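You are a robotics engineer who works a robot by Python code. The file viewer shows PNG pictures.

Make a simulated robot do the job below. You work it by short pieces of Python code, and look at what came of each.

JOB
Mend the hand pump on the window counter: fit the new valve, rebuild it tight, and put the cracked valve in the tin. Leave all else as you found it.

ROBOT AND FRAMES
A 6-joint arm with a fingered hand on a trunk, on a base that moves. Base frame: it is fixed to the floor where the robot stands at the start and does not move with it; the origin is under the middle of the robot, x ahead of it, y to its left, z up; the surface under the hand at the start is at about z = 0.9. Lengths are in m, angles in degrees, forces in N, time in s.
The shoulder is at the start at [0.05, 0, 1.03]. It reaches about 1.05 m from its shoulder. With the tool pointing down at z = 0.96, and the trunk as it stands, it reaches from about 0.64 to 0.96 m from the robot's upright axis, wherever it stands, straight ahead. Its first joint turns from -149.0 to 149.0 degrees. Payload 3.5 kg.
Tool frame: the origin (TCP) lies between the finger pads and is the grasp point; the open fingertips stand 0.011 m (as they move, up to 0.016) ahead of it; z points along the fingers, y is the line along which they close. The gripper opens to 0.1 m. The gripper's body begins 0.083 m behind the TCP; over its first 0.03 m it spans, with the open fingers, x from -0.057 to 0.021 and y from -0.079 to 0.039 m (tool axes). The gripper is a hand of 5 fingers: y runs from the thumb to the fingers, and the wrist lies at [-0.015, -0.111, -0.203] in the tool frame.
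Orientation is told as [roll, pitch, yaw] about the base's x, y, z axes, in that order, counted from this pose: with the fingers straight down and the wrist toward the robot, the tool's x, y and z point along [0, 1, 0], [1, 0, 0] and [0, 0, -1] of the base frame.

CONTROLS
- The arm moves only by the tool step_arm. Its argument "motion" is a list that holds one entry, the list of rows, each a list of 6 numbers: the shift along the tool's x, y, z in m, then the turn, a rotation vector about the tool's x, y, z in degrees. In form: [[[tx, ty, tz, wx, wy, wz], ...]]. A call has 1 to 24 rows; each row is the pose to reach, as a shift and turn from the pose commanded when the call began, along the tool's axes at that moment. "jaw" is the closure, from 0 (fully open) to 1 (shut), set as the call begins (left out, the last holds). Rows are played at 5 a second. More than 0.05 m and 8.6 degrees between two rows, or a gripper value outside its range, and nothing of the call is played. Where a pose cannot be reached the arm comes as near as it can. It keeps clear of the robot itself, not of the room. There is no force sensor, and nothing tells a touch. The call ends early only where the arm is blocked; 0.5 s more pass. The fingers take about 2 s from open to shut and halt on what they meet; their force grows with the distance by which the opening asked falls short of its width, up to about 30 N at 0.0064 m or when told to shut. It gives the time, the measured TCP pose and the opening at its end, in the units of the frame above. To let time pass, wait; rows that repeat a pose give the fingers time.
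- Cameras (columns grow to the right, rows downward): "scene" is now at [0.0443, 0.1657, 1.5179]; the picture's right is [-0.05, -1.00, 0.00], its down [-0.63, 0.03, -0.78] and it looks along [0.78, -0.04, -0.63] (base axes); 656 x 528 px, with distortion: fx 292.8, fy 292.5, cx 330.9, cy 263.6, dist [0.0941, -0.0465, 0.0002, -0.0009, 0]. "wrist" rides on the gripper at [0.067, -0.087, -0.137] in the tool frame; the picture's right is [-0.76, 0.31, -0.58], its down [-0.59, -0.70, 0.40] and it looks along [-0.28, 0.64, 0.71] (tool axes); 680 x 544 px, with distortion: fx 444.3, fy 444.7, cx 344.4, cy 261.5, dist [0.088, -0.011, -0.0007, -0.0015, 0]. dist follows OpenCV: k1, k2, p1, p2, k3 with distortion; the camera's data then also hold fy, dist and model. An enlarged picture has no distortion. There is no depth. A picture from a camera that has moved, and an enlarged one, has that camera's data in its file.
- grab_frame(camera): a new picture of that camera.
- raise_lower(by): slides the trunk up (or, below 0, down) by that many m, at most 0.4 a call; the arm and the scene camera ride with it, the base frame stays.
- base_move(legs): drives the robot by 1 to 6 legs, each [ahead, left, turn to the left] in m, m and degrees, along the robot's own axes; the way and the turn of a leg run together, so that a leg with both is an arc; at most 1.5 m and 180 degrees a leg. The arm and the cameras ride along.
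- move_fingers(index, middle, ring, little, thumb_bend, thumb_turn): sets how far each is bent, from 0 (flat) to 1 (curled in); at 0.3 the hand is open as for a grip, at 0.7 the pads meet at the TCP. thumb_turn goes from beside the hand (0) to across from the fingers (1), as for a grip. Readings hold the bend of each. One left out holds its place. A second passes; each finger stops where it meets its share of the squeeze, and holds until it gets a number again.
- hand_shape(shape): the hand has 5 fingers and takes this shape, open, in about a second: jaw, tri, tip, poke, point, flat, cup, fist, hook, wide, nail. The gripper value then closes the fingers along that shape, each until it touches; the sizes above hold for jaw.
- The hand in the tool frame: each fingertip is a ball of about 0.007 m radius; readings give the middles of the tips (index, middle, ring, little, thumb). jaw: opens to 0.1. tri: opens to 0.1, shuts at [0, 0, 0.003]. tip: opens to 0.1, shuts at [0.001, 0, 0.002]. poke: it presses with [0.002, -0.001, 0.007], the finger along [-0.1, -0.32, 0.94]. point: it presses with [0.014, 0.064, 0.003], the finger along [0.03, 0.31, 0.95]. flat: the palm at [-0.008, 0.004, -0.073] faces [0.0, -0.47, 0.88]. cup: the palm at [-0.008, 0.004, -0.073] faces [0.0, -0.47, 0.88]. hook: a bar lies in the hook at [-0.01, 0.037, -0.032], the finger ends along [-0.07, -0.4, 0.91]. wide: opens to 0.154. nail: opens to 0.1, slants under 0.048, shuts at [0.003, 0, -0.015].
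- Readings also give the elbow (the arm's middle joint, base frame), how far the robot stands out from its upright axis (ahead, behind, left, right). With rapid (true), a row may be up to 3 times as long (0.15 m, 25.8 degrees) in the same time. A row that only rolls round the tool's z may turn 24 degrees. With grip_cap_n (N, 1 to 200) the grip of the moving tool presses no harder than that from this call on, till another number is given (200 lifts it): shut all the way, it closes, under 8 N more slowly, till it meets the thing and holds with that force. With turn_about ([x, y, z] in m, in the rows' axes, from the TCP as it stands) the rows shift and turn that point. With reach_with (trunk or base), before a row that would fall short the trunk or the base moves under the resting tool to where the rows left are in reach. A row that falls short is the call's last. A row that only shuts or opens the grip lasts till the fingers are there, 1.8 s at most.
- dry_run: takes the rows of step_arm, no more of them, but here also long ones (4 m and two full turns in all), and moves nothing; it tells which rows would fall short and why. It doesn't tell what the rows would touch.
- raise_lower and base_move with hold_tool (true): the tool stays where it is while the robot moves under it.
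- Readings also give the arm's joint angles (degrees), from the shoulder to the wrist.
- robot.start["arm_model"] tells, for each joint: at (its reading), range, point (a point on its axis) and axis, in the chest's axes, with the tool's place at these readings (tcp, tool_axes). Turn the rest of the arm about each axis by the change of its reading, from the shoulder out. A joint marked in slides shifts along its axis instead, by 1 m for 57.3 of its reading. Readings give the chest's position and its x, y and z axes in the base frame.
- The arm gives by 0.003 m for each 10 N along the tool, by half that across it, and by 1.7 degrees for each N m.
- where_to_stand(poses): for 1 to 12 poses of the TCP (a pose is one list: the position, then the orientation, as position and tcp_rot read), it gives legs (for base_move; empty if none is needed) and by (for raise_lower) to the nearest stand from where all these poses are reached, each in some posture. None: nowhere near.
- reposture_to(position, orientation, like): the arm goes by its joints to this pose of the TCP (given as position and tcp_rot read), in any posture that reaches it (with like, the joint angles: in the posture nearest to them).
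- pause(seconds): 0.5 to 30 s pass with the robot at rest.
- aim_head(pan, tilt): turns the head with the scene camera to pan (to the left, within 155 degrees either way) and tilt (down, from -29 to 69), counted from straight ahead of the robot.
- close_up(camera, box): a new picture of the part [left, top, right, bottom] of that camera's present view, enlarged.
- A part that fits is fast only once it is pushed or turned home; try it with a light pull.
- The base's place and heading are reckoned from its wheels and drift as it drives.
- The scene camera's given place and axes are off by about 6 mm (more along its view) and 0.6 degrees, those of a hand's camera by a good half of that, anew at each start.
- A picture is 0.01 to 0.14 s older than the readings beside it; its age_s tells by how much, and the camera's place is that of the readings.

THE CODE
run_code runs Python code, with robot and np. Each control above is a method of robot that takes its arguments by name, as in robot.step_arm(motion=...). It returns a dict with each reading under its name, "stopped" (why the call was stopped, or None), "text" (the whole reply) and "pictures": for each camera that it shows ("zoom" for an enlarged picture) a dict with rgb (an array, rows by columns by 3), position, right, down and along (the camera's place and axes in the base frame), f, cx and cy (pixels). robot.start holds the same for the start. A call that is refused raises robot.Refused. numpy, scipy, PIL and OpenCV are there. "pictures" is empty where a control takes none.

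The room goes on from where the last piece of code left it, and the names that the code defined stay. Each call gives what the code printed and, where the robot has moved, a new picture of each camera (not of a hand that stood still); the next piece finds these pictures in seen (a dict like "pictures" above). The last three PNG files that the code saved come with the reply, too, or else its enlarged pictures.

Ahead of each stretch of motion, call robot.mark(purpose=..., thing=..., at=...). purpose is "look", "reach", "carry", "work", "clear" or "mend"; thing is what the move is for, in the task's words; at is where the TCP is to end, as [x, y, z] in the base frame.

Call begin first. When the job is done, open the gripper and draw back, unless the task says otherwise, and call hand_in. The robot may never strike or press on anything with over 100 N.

Request:
begin()

```text
The code runs in /workdir/runs/start0.
clock: 0.0
position: [0.7179, -0.1863, 1.0886]
tcp_rot: [0.1, 0.0, 0.1]
finger_gap: 0.0996
shape: jaw
bend: [0.3, 0.3, 0.3, 0.3, 0.3, 0.98]
fingertips: [[0.0059, 0.055, -0.0004], [-0.0112, 0.0568, 0.0045], [-0.0281, 0.0565, -0.001], [-0.0427, 0.0531, -0.0207], [0.0003, -0.0576, 0.003]]
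joint angles: [19.9, 113.8, 0.0, 9.6, 12.0, -78.7, -18.5]
elbow: [0.5206, -0.17, 1.2511]
trunk travel left (down, up): [-0.525, 0.185]
robot x, y, heading: [-0.0012, -0.002, 0.1]
stands out: [0.789, 0.31, 0.31, 0.31]
chest position: [-0.001, 0.0006, 1.0291]
chest axes: [[1.0, 0.0, 0.0006], [0.0, 1.0, -0.0002], [-0.0006, 0.0002, 1.0]]
head pan, tilt: [-2.9, 38.8]
at 0 s; pictures: scene, wrist
```

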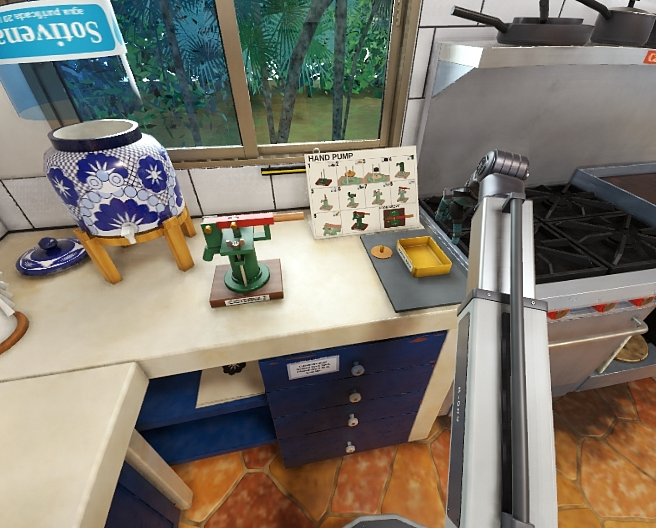

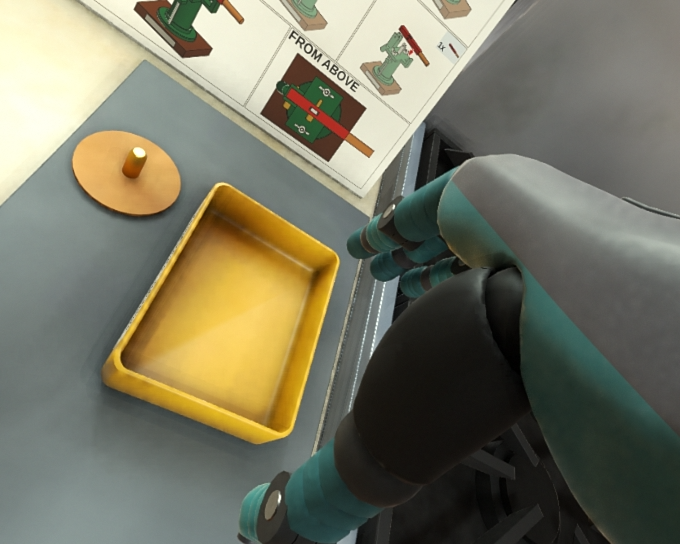

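```python
print(robot.start.keys())
print(robot.start['arm_model'])
r1=robot.close_up(camera='scene',box=[295,140,425,245])
r2=robot.close_up(camera='scene',box=[185,195,315,315])
r3=robot.close_up(camera='scene',box=[355,220,475,320])
print(r1['pictures']['zoom'].keys(), r1['pictures']['zoom']['rgb'].shape)
```

```text
dict_keys(['stopped', 'text', 'clock', 'position', 'tcp_rot', 'finger_gap', 'shape', 'bend', 'fingertips', 'joint angles', 'elbow', 'trunk travel left (down, up)', 'robot x, y, heading', 'stands out', 'chest position', 'chest axes', 'head pan, tilt', 'pictures', 'arm_model'])
{'at': [19.85, 113.79, 0.0, 9.62, 12.02, -78.71, -18.47], 'range': [[-147.0, 147.0], [38.0, 138.0], [0.0, 0.0], [0.0, 19.0], [-164.0, 164.0], [-115.0, 115.0], [-172.0, 172.0]], 'point': [[0.0505, -0.0002, -0.1297], [0.0506, -0.0002, 0.0003], [0.3605, -0.1121, 0.1453], [0.5223, -0.1706, 0.2211], [0.5223, -0.1706, 0.2211], [0.6084, -0.2016, 0.2613], [0.6475, -0.2016, 0.2094]], 'axis': [[-0.0006, 0.0002, -1.0], [-0.3396, -0.9406, 0.0], [0.0, 0.0, 0.0], [0.8609, -0.3108, 0.4029], [0.8609, -0.3108, 0.4029], [-0.2532, -0.9484, -0.1906], [0.6014, 0.0, -0.799]], 'slides': [False, False, False, True, False, False, False], 'tcp': [0.7195, -0.1866, 0.0583], 'tool_axes': [[0.0001, 1.0, 0.0001], [1.0, -0.0001, -0.0005], [-0.0005, 0.0001, -1.0]]}
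dict_keys(['position', 'right', 'down', 'along', 'f', 'cx', 'cy', 'age_s', 'rgb']) (527, 656, 3)
at 0 s; pictures: 002_zoom.png, 003_zoom.png, 004_zoom.png
```

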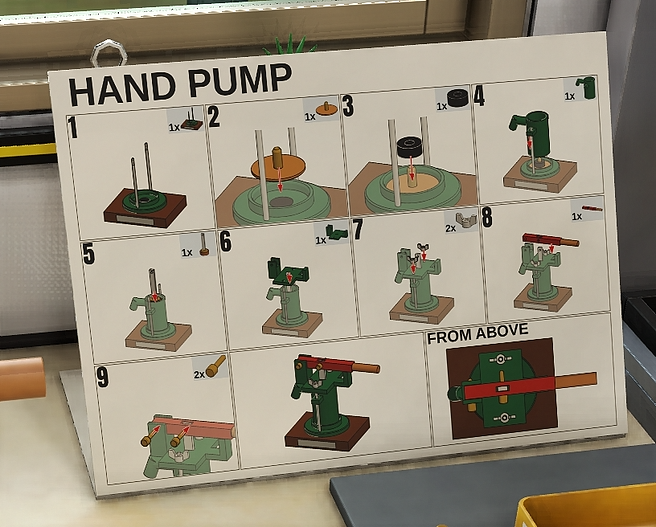

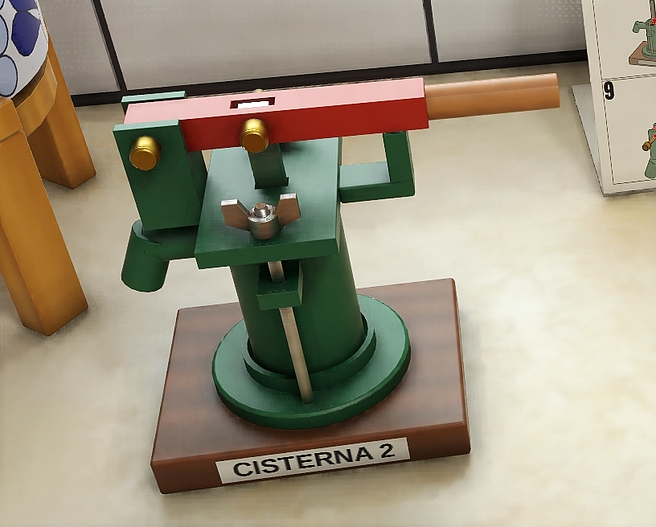

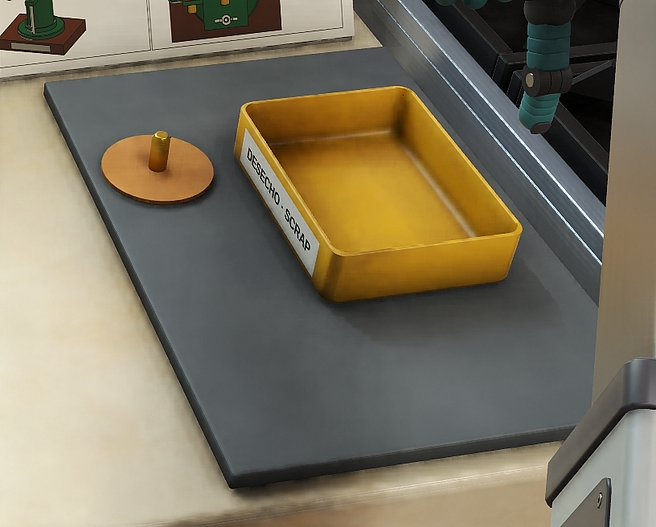

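```python
from PIL import Image
import cv2
def save(p,name,scale=1):
    im=Image.fromarray(np.asarray(p['rgb'] if isinstance(p,dict) else p).astype(np.uint8))
    if scale!=1: im=im.resize((int(im.width*scale),int(im.height*scale)),Image.LANCZOS)
    im.save(name)
a=robot.close_up(camera='scene',box=[305,155,365,203])['pictures']['zoom']
b=robot.close_up(camera='scene',box=[360,150,420,198])['pictures']['zoom']
c=robot.close_up(camera='scene',box=[308,192,368,240])['pictures']['zoom']
save(a,'a.png',1.6);save(b,'b.png',1.6);save(c,'c.png',1.6)
```

```text
at 0 s; pictures: a.png, b.png, c.png
```

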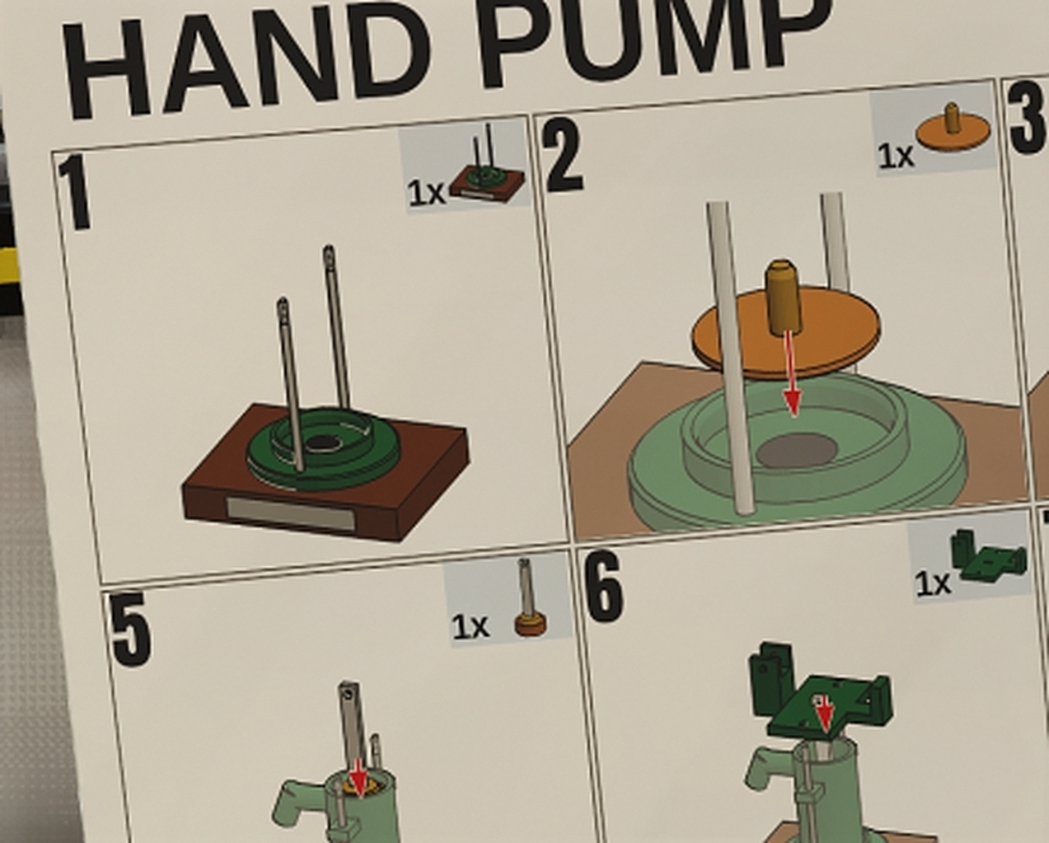

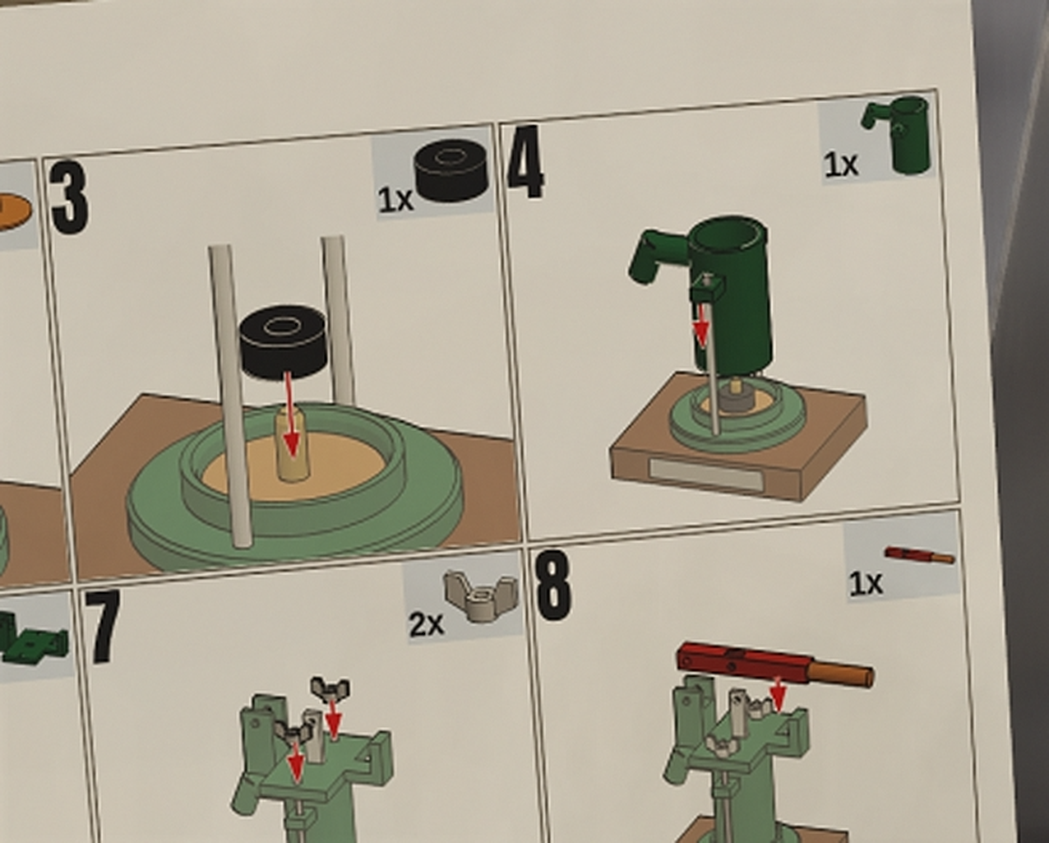

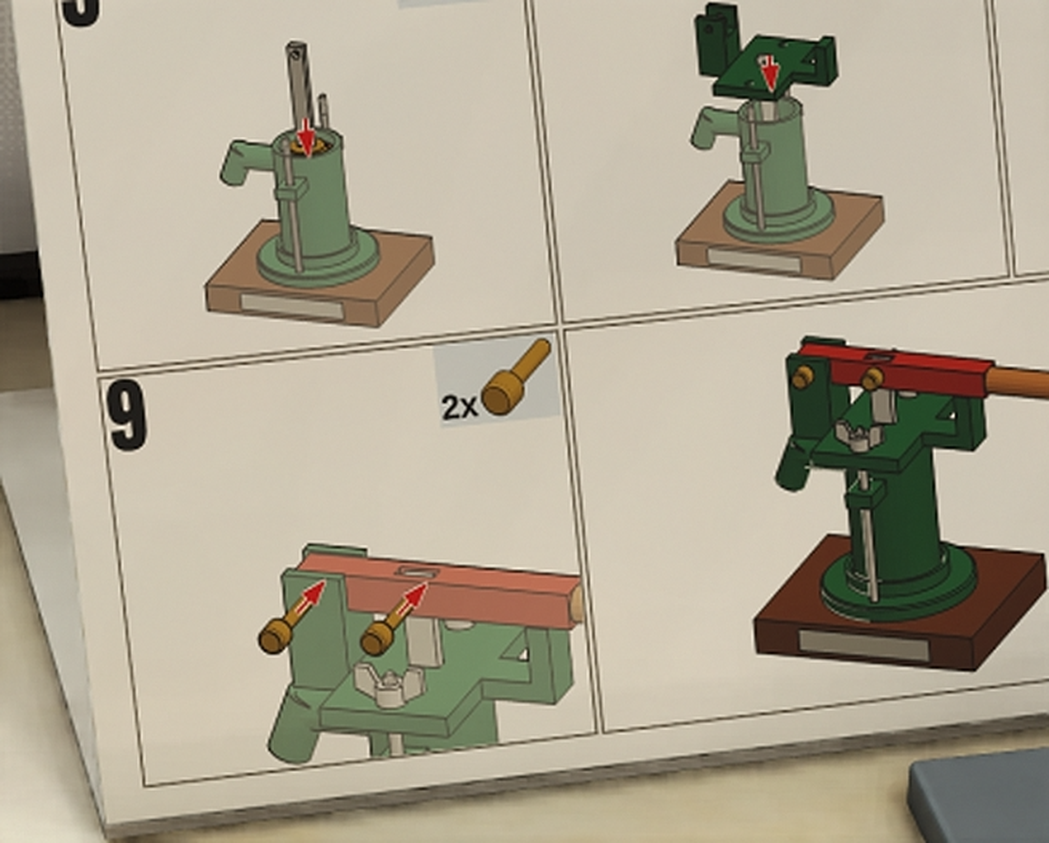

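```python
a=robot.close_up(camera='scene',box=[345,180,420,240])['pictures']['zoom']
b=robot.close_up(camera='scene',box=[275,340,375,420])['pictures']['zoom']
c=robot.close_up(camera='scene',box=[195,200,275,264])['pictures']['zoom']
save(a,'a.png',1.6);save(b,'b.png',1.2);save(c,'c.png',1.6)
```

```text
at 0 s; pictures: a.png, b.png, c.png
```

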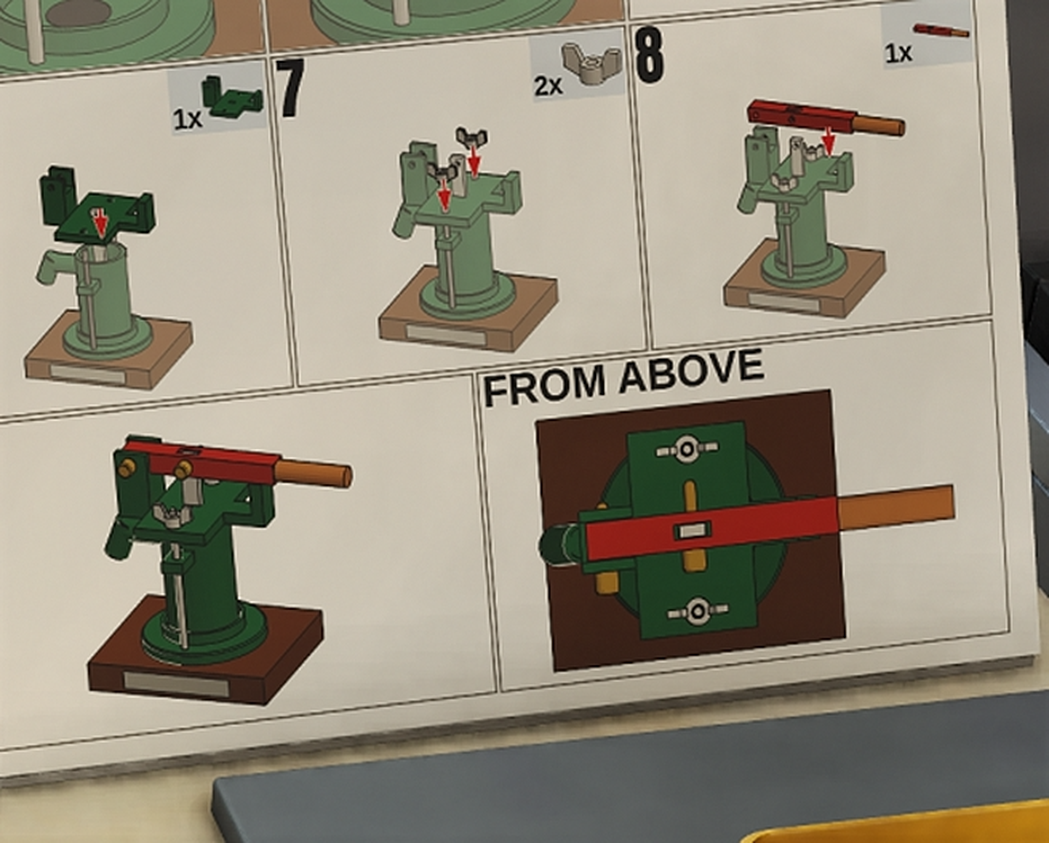

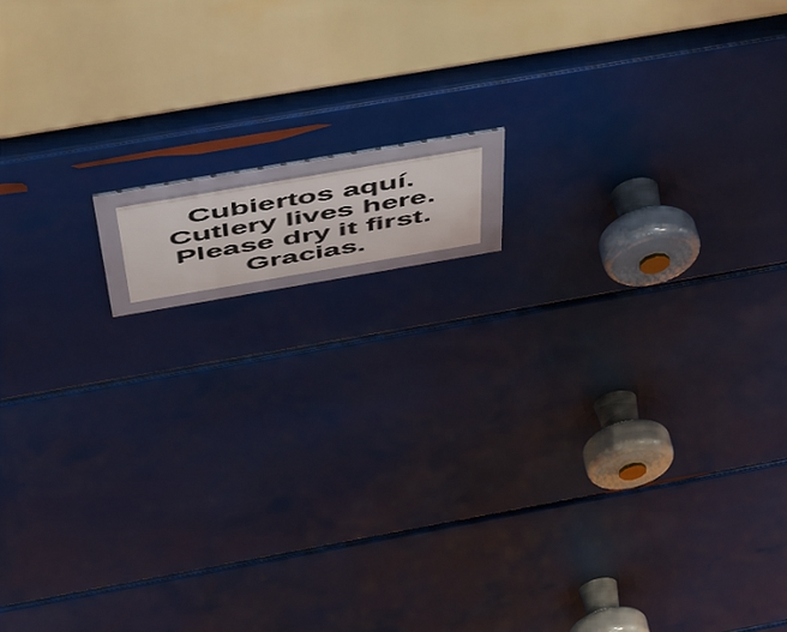

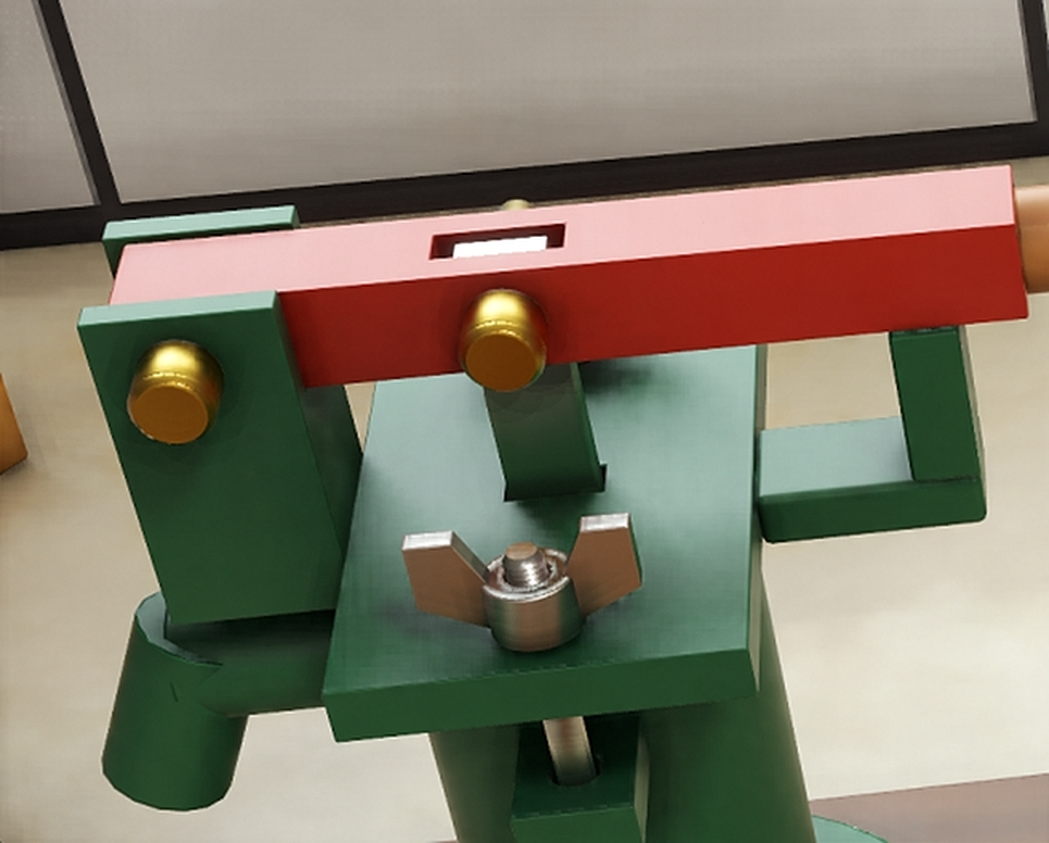

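```python
from scipy.spatial.transform import Rotation as Rot
import pickle
np.set_printoptions(precision=4,suppress=True,linewidth=160)
S0=robot.start['pictures']['scene']; W0=robot.start['pictures']['wrist']
print({k:v for k,v in S0.items() if k!='rgb'}); print({k:v for k,v in W0.items() if k!='rgb'})
Z1,Z2,Z3=[r['pictures']['zoom'] for r in (r1,r2,r3)]
print({k:v for k,v in Z2.items() if k!='rgb'})
def camR(p): return np.array([p['right'],p['down'],p['along']]).T
def Kof(p): return np.array([[p['f'],0,p['cx']],[0,p.get('fy',p['f']),p['cy']],[0,0,1.]])
def ray(p,u,v):
    d=np.array(p.get('dist',[0,0,0,0,0]),float)
    x=cv2.undistortPointsIter(np.array([[[u,v]]],float),Kof(p),d,None,None,(3,50,1e-9))[0,0]
    r=camR(p)@np.array([x[0],x[1],1.]); return np.array(p['position']),r/np.linalg.norm(r)
def onz(p,u,v,z):
    o,r=ray(p,u,v); return o+r*(z-o[2])/r[2]
def proj(p,X):
    X=np.atleast_2d(np.array(X,float)); c=(X-np.array(p['position']))@camR(p)
    d=np.array(p.get('dist',[0,0,0,0,0]),float)
    return cv2.projectPoints(c.reshape(-1,1,3),np.zeros(3),np.zeros(3),Kof(p),d)[0].reshape(-1,2)
def tri(*obs):
    A=np.zeros((3,3));b=np.zeros(3);rs=[]
    for p,u,v in obs:
        o,r=ray(p,u,v);M=np.eye(3)-np.outer(r,r);A+=M;b+=M@o;rs.append((o,M))
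    X=np.linalg.solve(A,b); return X,[round(float(np.linalg.norm(M@(X-o))),4) for o,M in rs]
for n,(u,v) in dict(blockFL=(163,493),blockFR=(470,453)).items(): print(n,onz(Z2,u,v,0.9))
for n,(u,v) in dict(edgeL=(148,375),edgeM=(300,349),edgeR=(455,323),cornerL=(135,362),backL=(10,235),backM=(230,213),matFL=(396,312),matBL=(361,237),jarlegR=(186,270),jarlegF=(113,283),sheetL=(314,240),sheetR=(416,229),Lc=(0,381),Lc2=(95,528)).items(): print(n,onz(S0,u,v,0.9))
print('valve top',tri((Z3,161,134),(W0,139,153)))
print('tin corner',tri((Z3,243,104),(W0,220,184)))
print('mat corner',tri((Z3,45,83),(W0,145,60)))
```

```text
{'position': array([0.0443, 0.1657, 1.5179]), 'right': array([-0.0513, -0.9987,  0.0002]), 'down': array([-0.6258,  0.032 , -0.7793]), 'along': array([ 0.7783, -0.0401, -0.6266]), 'f': 292.8, 'cx': 330.9, 'cy': 263.6, 'fy': 292.5, 'dist': array([ 0.0941, -0.0465,  0.0002, -0.0009,  0.    ]), 'model': 'radial', 'age_s': 0.094}
{'position': array([ 0.6304, -0.1193,  1.2264]), 'right': array([ 0.3059, -0.756 ,  0.5787]), 'down': array([-0.7017, -0.5899, -0.3997]), 'along': array([ 0.6435, -0.2839, -0.7108]), 'f': 444.3, 'cx': 344.4, 'cy': 261.5, 'fy': 444.7, 'dist': array([ 0.088 , -0.011 , -0.0007, -0.0015,  0.    ]), 'model': 'radial', 'age_s': 0.07}
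{'position': array([0.0443, 0.1657, 1.5179]), 'right': array([-0.0513, -0.9987,  0.0002]), 'down': array([-0.6258,  0.032 , -0.7793]), 'along': array([ 0.7783, -0.0401, -0.6266]), 'f': 1290.9, 'cx': 677.9, 'cy': 301.3, 'age_s': 0.094}
blockFL [0.6318 0.4678 0.9   ]
blockFR [0.6577 0.2728 0.9   ]
edgeL [0.4364 0.5536 0.9   ]
edgeM [0.4812 0.219  0.9   ]
edgeR [ 0.5437 -0.1898  0.9   ]
cornerL [0.4719 0.597  0.9   ]
backL [1.0373 1.2802 0.9   ]
backM [1.1742 0.5337 0.9   ]
matFL [ 0.588  -0.0435  0.9   ]
matBL [0.9669 0.0039 0.9   ]
jarlegR [0.8028 0.5928 0.9   ]
jarlegF [0.7523 0.7848 0.9   ]
sheetL [0.9558 0.182  0.9   ]
sheetR [ 1.0108 -0.2175  0.9   ]
Lc [0.4405 0.8669 0.9   ]
Lc2 [0.1755 0.5252 0.9   ]
valve top (array([ 0.8543, -0.0528,  0.9368]), [0.0017, 0.0017])
tin corner (array([ 0.8678, -0.1084,  0.9489]), [0.0022, 0.0022])
mat corner (array([0.9693, 0.0062, 0.9025]), [0.0015, 0.0015])
at 0 s; pictures: none, as the robot has not moved
```

```python
PICS={}
def zoom(cam,box,name=None,scale=1,key=None):
    p=robot.close_up(camera=cam,box=[int(round(b)) for b in box])['pictures']['zoom']
    if name: save(p,name,scale)
    if key: PICS[key]=p
    return p
pa=zoom('scene',[180,200,310,310],'a.png',1.6,'s0_pump')
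pb=zoom('scene',[0,300,290,528],'b.png',1,'s0_floor')
# heights from vertical edges
def onvert(p,u,v,xy):
    o,r=ray(p,u,v); t=((np.array(xy[:2])-o[:2])@r[:2])/(r[:2]@r[:2]); return o+t*r
FL=onz(Z2,163,493,0.9);FR=onz(Z2,470,453,0.9)
print(onvert(Z2,151,463,FL),onvert(Z2,469,424,FR))
for uv in [(151,463),(469,424),(455,279),(177,310)]: print(onz(Z2,*uv,0.925))
```

```text
[0.6315 0.4683 0.9279] [0.6581 0.2708 0.9264]
[0.6344 0.4698 0.925 ]
[0.6596 0.2711 0.925 ]
[0.8159 0.2931 0.925 ]
[0.7892 0.4919 0.925 ]
at 0 s; pictures: a.png, b.png
```

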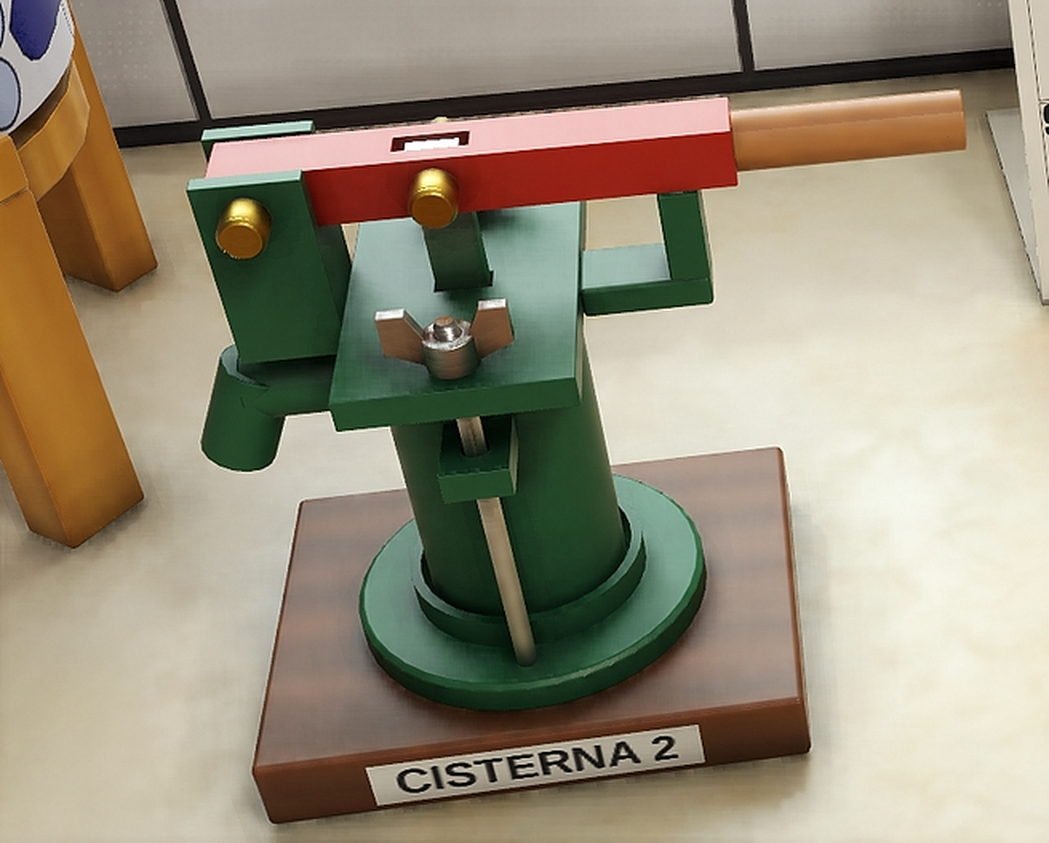

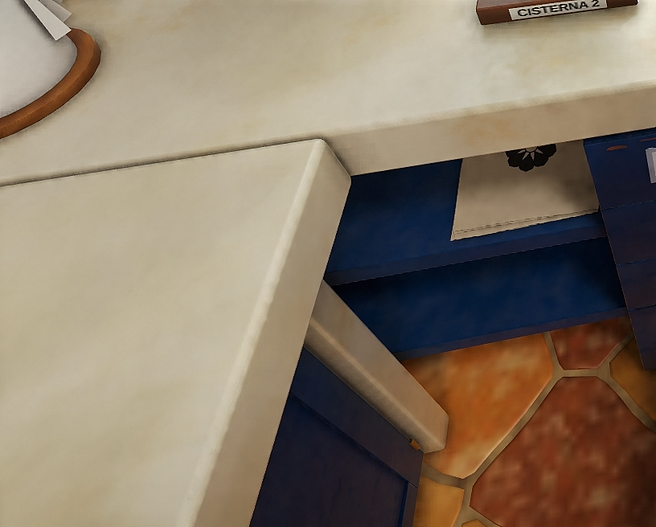

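```python
from scipy.optimize import least_squares
print('front edge',onz(pb,335,137,0.9),onz(pb,656,84,0.9),'L edge',onz(pb,320,141,0.9),onz(pb,188,527,0.9))
AM=robot.start['arm_model']
R0=np.array([[0,1,0],[1,0,0],[0,0,-1.]]).T
def rpy2R(rpy): return Rot.from_euler('xyz',rpy,degrees=True).as_matrix()@R0
def R2rpy(R): return Rot.from_matrix(R@R0.T).as_euler('xyz',degrees=True)
def rv(axis,deg):
    a=np.array(axis,float); return Rot.from_rotvec(a/np.linalg.norm(a)*np.radians(deg)).as_matrix()
def fk(q):
    R=np.eye(3);t=np.zeros(3)
    for i in range(7):
        if i==2: continue
        d=q[i]-AM['at'][i];a=np.array(AM['axis'][i]);p=np.array(AM['point'][i])
        if AM['slides'][i]: t=t+R@a*d/57.3
        else:
            Ri=rv(a,d); t=t+R@(p-Ri@p); R=R@Ri
    return R@np.array(AM['tcp'])+t, R@np.array(AM['tool_axes']).T
LIM=np.array(AM['range'])
def ik(p,R,chest,flip=False):
    # closed form, chest axes taken as base axes
    w=np.array(p)+R@np.array([-0.015,-0.111,-0.203])-np.array(chest)-np.array([0.0506,0,0])
    L=np.linalg.norm(w);q1=-np.degrees(np.arctan2(w[1],w[0]));q2=90+np.degrees(np.arcsin(w[2]/L))
    L0=np.linalg.norm(np.array(AM['point'][5])-np.array(AM['point'][1]))
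    q4=AM['at'][3]+(L-L0)*57.3
    q=np.array([q1,q2,0,q4,AM['at'][4],AM['at'][5],AM['at'][6]])
    best=None
    a=R@np.array([0,0.6014,0.799]); u=w/L
    th=np.degrees(np.arccos(np.clip(a@u,-1,1)))
    for s in ([-1] if not flip else [1]):
        for r0 in (-120,0,120):
          for r1_ in (-120,0,120):
            f=lambda x:Rot.from_matrix(fk(np.r_[q[:4],x])[1].T@R).as_rotvec()
            o=least_squares(f,[r0,s*max(th,5),r1_])
            if o.cost<1e-8 and np.sign(((o.x[1]+180)%360)-180)==s:
                best=np.r_[q[:4],(o.x+180)%360-180];break
          if best is not None:break
    ok=best is not None and all(LIM[i,0]<=best[i]<=LIM[i,1] for i in (0,1,3,4,5,6))
    return best,ok
print(ik(robot.start['position'],rpy2R(robot.start['tcp_rot']),robot.start['chest position']))
ch=[0.03,0.11,1.2]
for nm,p in dict(near=[0.673,0.374,1.09],far=[0.777,0.388,1.09]).items():
    for yaw in (-105,-82,-40,20,60,98,125,140):
        q,ok=ik(p,rpy2R([0,0,yaw]),ch);print(nm,yaw,q.round(0),ok)
```

```text
front edge [0.474  0.5837 0.9   ] [0.5268 0.2418 0.9   ] L edge [0.4698 0.5976 0.9   ] [0.1585 0.551  0.9   ]
(array([ 19.9635, 113.8766,   0.    ,   9.6495,  12.2259, -78.8336, -18.6106]), True)
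near -105 [ -32.   97.    0.   14.  -29. -123.  126.] False
near -82 [ -33.   98.    0.   11.  -36. -111.  106.] True
near -40 [-33.  99.   0.   7. -35. -87.  71.] True
near 20 [-23. 100.   0.   4.  -2. -63.   4.] True
near 60 [-16.  99.   0.   6.  26. -72. -46.] True
near 98 [-14.  98.   0.  10.  37. -93. -80.] True
near 125 [ -15.   98.    0.   13.   37. -108. -101.] True
near 140 [ -17.   97.    0.   14.   34. -116. -113.] False
far -105 [ -29.   97.    0.   19.  -30. -120.  124.] False
far -82 [ -30.   97.    0.   17.  -36. -109.  104.] True
far -40 [-29.  98.   0.  12. -35. -84.  69.] True
far 20 [-21.  98.   0.   9.  -1. -61.   1.] True
far 60 [-15.  98.   0.  12.  27. -72. -48.] True
far 98 [-13.  97.   0.  16.  37. -93. -82.] True
far 125 [ -14.   97.    0.   18.   36. -108. -103.] True
far 140 [ -15.   96.    0.   20.   33. -115. -115.] False
at 0 s; pictures: none, as the robot has not moved
```

```python
robot.mark(purpose='reach',thing='hand pump',at=[0.748,-0.076,1.26])
r=robot.base_move(legs=[[0.03,0.11,0]]);print(r['text'])
def box_at(p,X,w):
    u,v=proj(p,X)[0];H,W=p['rgb'].shape[:2];h=w*H/W
    l=min(max(u-w/2,0),W-w);t=min(max(v-h/2,0),H-h)
    return [l,t,l+w,t+h]
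def frame(cam,key=None):
    p=robot.grab_frame(camera=cam)['pictures'][cam]
    if key:PICS[key]=p
    return p
def shots(tag):
    s=frame('scene',tag)
    zoom('scene',box_at(s,[0.72,0.37,1.09],110),key=tag+'_top')
    zoom('scene',box_at(s,[0.72,0.38,0.96],110),key=tag+'_bot')
    zoom('scene',box_at(s,[0.82,-0.11,0.92],130),key=tag+'_mat')
    frame('wrist',tag+'_w')
shots('s1')
r=robot.raise_lower(by=0.17);print(r['text'])
shots('s2')
save(PICS['s1_top'],'a.png',2);save(PICS['s2_top'],'b.png',2)
```

```text
clock: 1.5
position: [0.7482, -0.0734, 1.0888]
tcp_rot: [0.0, -0.1, 0.2]
finger_gap: 0.0996
shape: jaw
bend: [0.3, 0.3, 0.3, 0.3, 0.3, 0.98]
fingertips: [[0.0059, 0.055, -0.0004], [-0.0112, 0.0568, 0.0045], [-0.0281, 0.0565, -0.001], [-0.0427, 0.0531, -0.0207], [0.0003, -0.0576, 0.003]]
joint angles: [19.8, 113.8, 0.0, 9.6, 12.0, -78.7, -18.5]
elbow: [0.5515, -0.0582, 1.2512]
trunk travel left (down, up): [-0.525, 0.185]
robot x, y, heading: [0.0293, 0.1089, -0.1]
stands out: [0.789, 0.336, 0.31, 0.31]
chest position: [0.0286, 0.1112, 1.0294]
chest axes: [[1.0, 0.0009, 0.0005], [-0.0009, 1.0, -0.0005], [-0.0005, 0.0005, 1.0]]
head pan, tilt: [-2.9, 38.8]
clock: 3.9
position: [0.7473, -0.0759, 1.2585]
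tcp_rot: [0.1, -0.1, 0.2]
finger_gap: 0.0996
shape: jaw
bend: [0.3, 0.3, 0.3, 0.3, 0.3, 0.98]
fingertips: [[0.0059, 0.055, -0.0004], [-0.0112, 0.0568, 0.0045], [-0.0281, 0.0565, -0.001], [-0.0427, 0.0531, -0.0207], [0.0003, -0.0576, 0.003]]
joint angles: [19.8, 113.7, 0.0, 9.6, 12.0, -78.5, -18.5]
elbow: [0.5503, -0.0585, 1.4198]
trunk travel left (down, up): [-0.695, 0.015]
robot x, y, heading: [0.0292, 0.1085, -0.1]
stands out: [0.789, 0.336, 0.31, 0.31]
chest position: [0.028, 0.1113, 1.2003]
chest axes: [[1.0, 0.001, 0.0006], [-0.001, 1.0, -0.0002], [-0.0006, 0.0002, 1.0]]
head pan, tilt: [-2.9, 38.8]
at 4 s; pictures: scene, wrist, a.png, b.png
```

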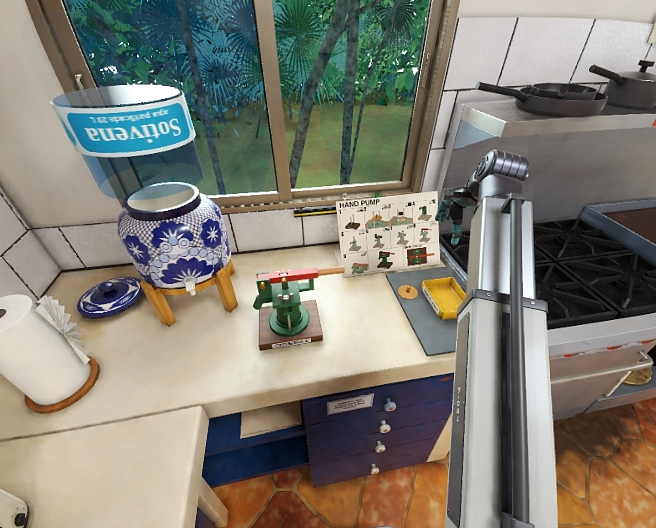

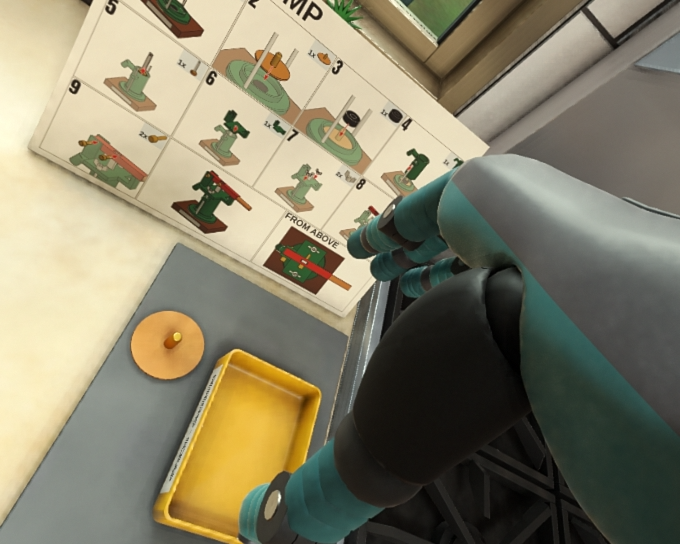

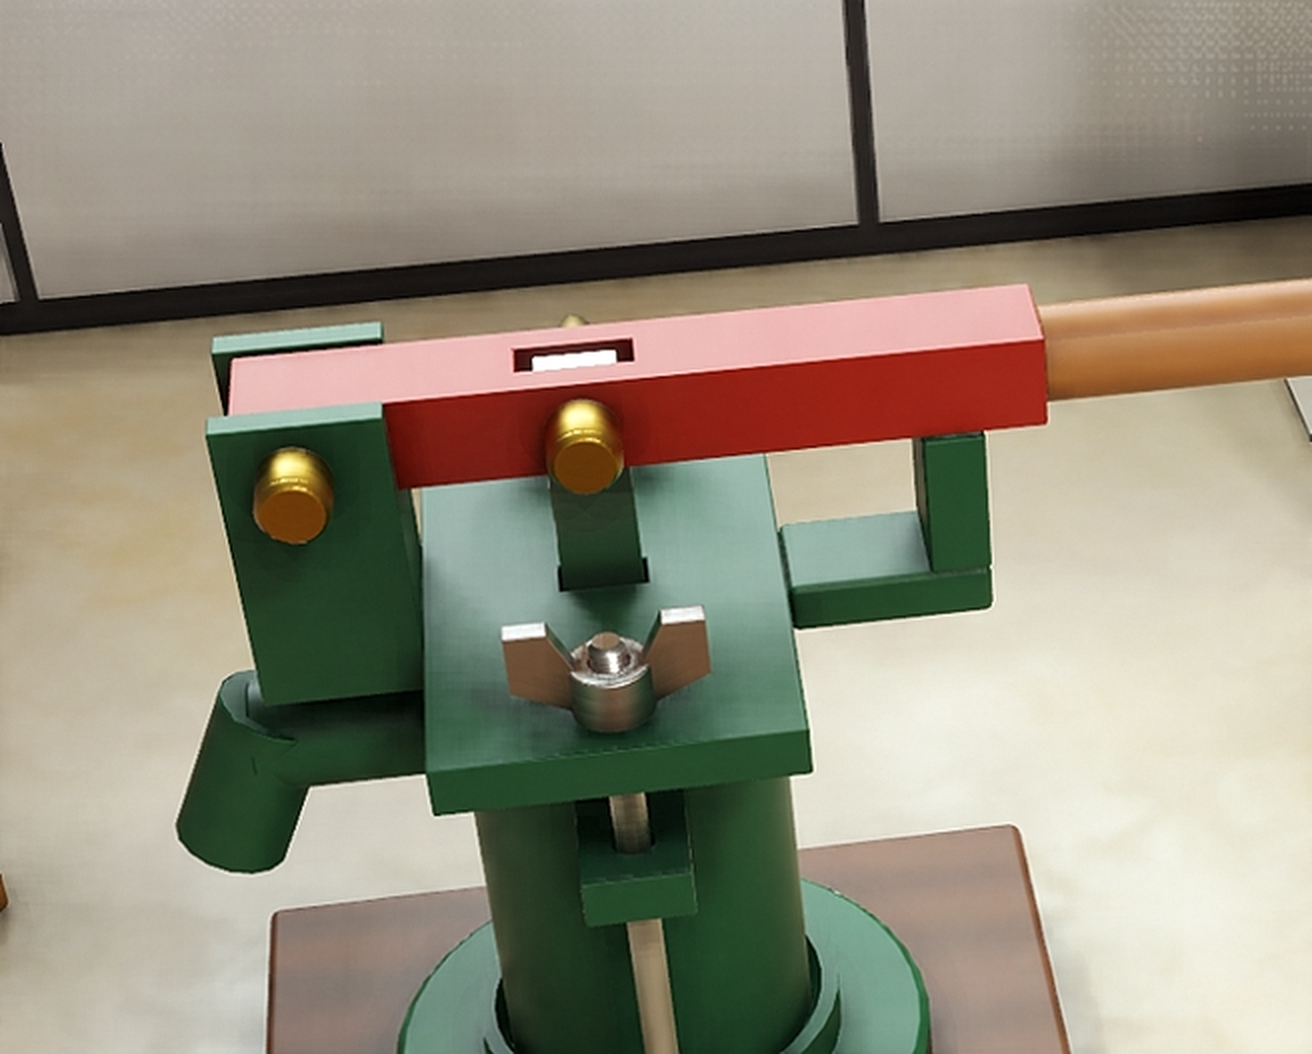

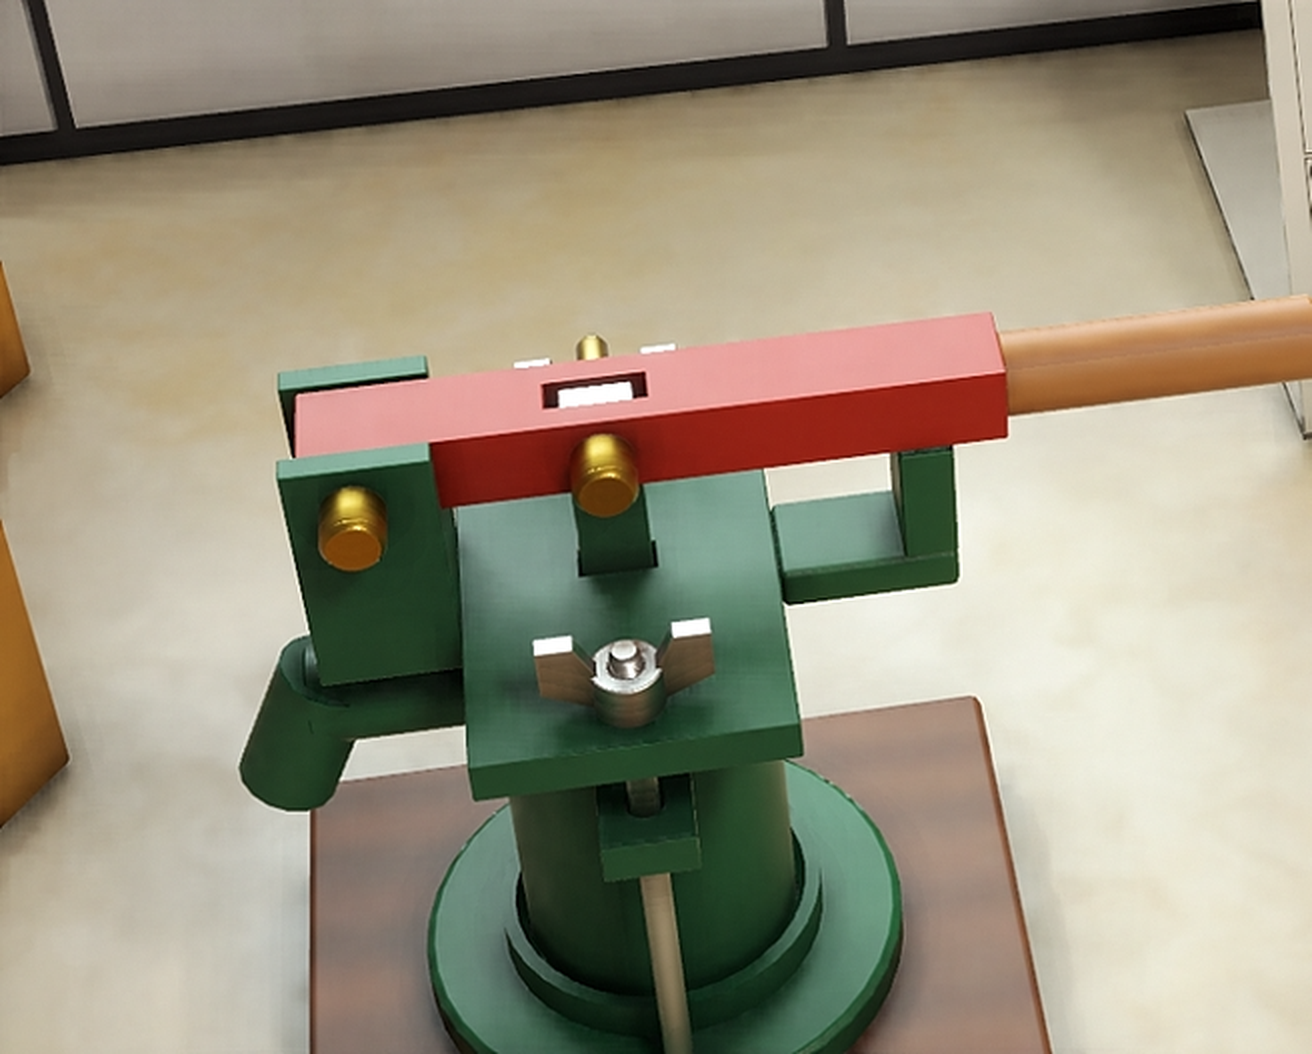

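```python
def sc(uv,s): return ((uv[0]+.5)/s-.5,(uv[1]+.5)/s-.5)
F={'capFTL':((426,772),(468,768)),'capFTR':((808,729),(801,724)),'capFBL':((434,814),(474,799)),'capFBR':((812,772),(803,755)),
'chkNL':((207,436),(277,478)),'chkNR':((383,420),(430,460)),'chkFL':((212,338),(278,373)),'chkFR':((381,323),(426,356)),
'levTBR':((1028,285),(992,313)),'levTFR':((1044,339),(1005,373)),'levBFR':((1047,423),(1008,437)),'levTBL':((232,360),(296,395)),
'pin1':((293,518),(353,548)),'pin2':((586,469),(606,495)),'rodN':((606,641),(624,650)),'wingL':((502,641),(534,656)),'wingR':((705,620),(710,633)),
'restFBR':((991,607),(958,582)),'slotBL':((513,349),(542,383)),'slotBR':((632,338),(646,372)),'blockBR':((1017,826),(977,697)),'chkNbot':((265,704),(321,685)),'lugFTL':((581,884),(603,849)),'lugFTR':((694,872),(699,837))}
PC=np.array([0.725,0.3815,0]);PY=7.5
def topump(X): return rv([0,0,1],-PY)@(np.array(X)-PC)
def P(a,b,z): return PC+rv([0,0,1],PY)@np.array([a,b,z])
for k,(a,b) in F.items():
    X,e=tri((PICS['s1_top'],*sc(a,2)),(PICS['s2_top'],*sc(b,2)));print(k,X,topump(X),e)
save(PICS['s1_bot'],'a.png',1.6);save(PICS['s2_bot'],'b.png',1.6);save(PICS['s2_mat'],'c.png',1.6)
```

```text
capFTL [0.6569 0.4131 1.0721] [-0.0634  0.0402  1.0721] [0.0002, 0.0002]
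capFTR [0.6663 0.3336 1.0732] [-0.0644 -0.0398  1.0732] [0.0003, 0.0003]
capFBL [0.658  0.4132 1.06  ] [-0.0623  0.0402  1.06  ] [0.0002, 0.0002]
capFBR [0.6687 0.334  1.0599] [-0.062  -0.0398  1.0599] [0.0002, 0.0002]
chkNL [0.6999 0.4558 1.1289] [-0.0152  0.0769  1.1289] [0.0002, 0.0002]
chkNR [0.7049 0.4201 1.1286] [-0.0149  0.0409  1.1286] [0.0002, 0.0002]
chkFL [0.7365 0.4606 1.1309] [0.0217 0.077  1.1309] [0.0002, 0.0002]
chkFR [0.7415 0.4251 1.1306] [0.022  0.041  1.1306] [0.0003, 0.0003]
levTBR [0.7522 0.2845 1.1299] [ 0.0143 -0.0998  1.1299] [0.0003, 0.0003]
levTFR [0.7286 0.2814 1.13  ] [-0.0095 -0.0998  1.13  ] [0.0001, 0.0001]
levBFR [0.7293 0.2813 1.1083] [-0.0089 -0.0999  1.1083] [0.0002, 0.0002]
levTBL [0.7299 0.4555 1.1292] [0.0145 0.0728 1.1292] [0.0002, 0.0002]
pin1 [0.6897 0.4386 1.1147] [-0.0275  0.0613  1.1147] [0.0003, 0.0003]
pin2 [0.7057 0.3794 1.1146] [-0.0194  0.0005  1.1146] [0.0002, 0.0002]
rodN [0.6768 0.3754 1.0901] [-0.0486  0.0002  1.0901] [0.0002, 0.0002]
wingL [0.6708 0.3959 1.0952] [-0.0519  0.0214  1.0952] [0.0002, 0.0002]
wingR [0.677  0.3543 1.0946] [-0.0511 -0.0207  1.0946] [0.0001, 0.0001]
restFBR [0.7264 0.2955 1.0614] [-0.0099 -0.0854  1.0614] [0.0002, 0.0002]
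slotBL [0.7312 0.3956 1.1293] [0.008  0.0132 1.1293] [0.0003, 0.0003]
slotBR [0.7332 0.3702 1.1302] [ 0.0066 -0.0123  1.1302] [0.0003, 0.0003]
blockBR [0.8207 0.2942 0.9221] [ 0.0835 -0.0991  0.9221] [0.0001, 0.0001]
chkNbot [0.6974 0.455  1.0612] [-0.0177  0.0765  1.0612] [0.0, 0.0]
lugFTL [0.6605 0.3848 1.0376] [-0.0635  0.0117  1.0376] [0.0005, 0.0005]
lugFTR [0.6634 0.361  1.0375] [-0.0638 -0.0123  1.0375] [0.0002, 0.0002]
at 4 s; pictures: a.png, b.png, c.png
```

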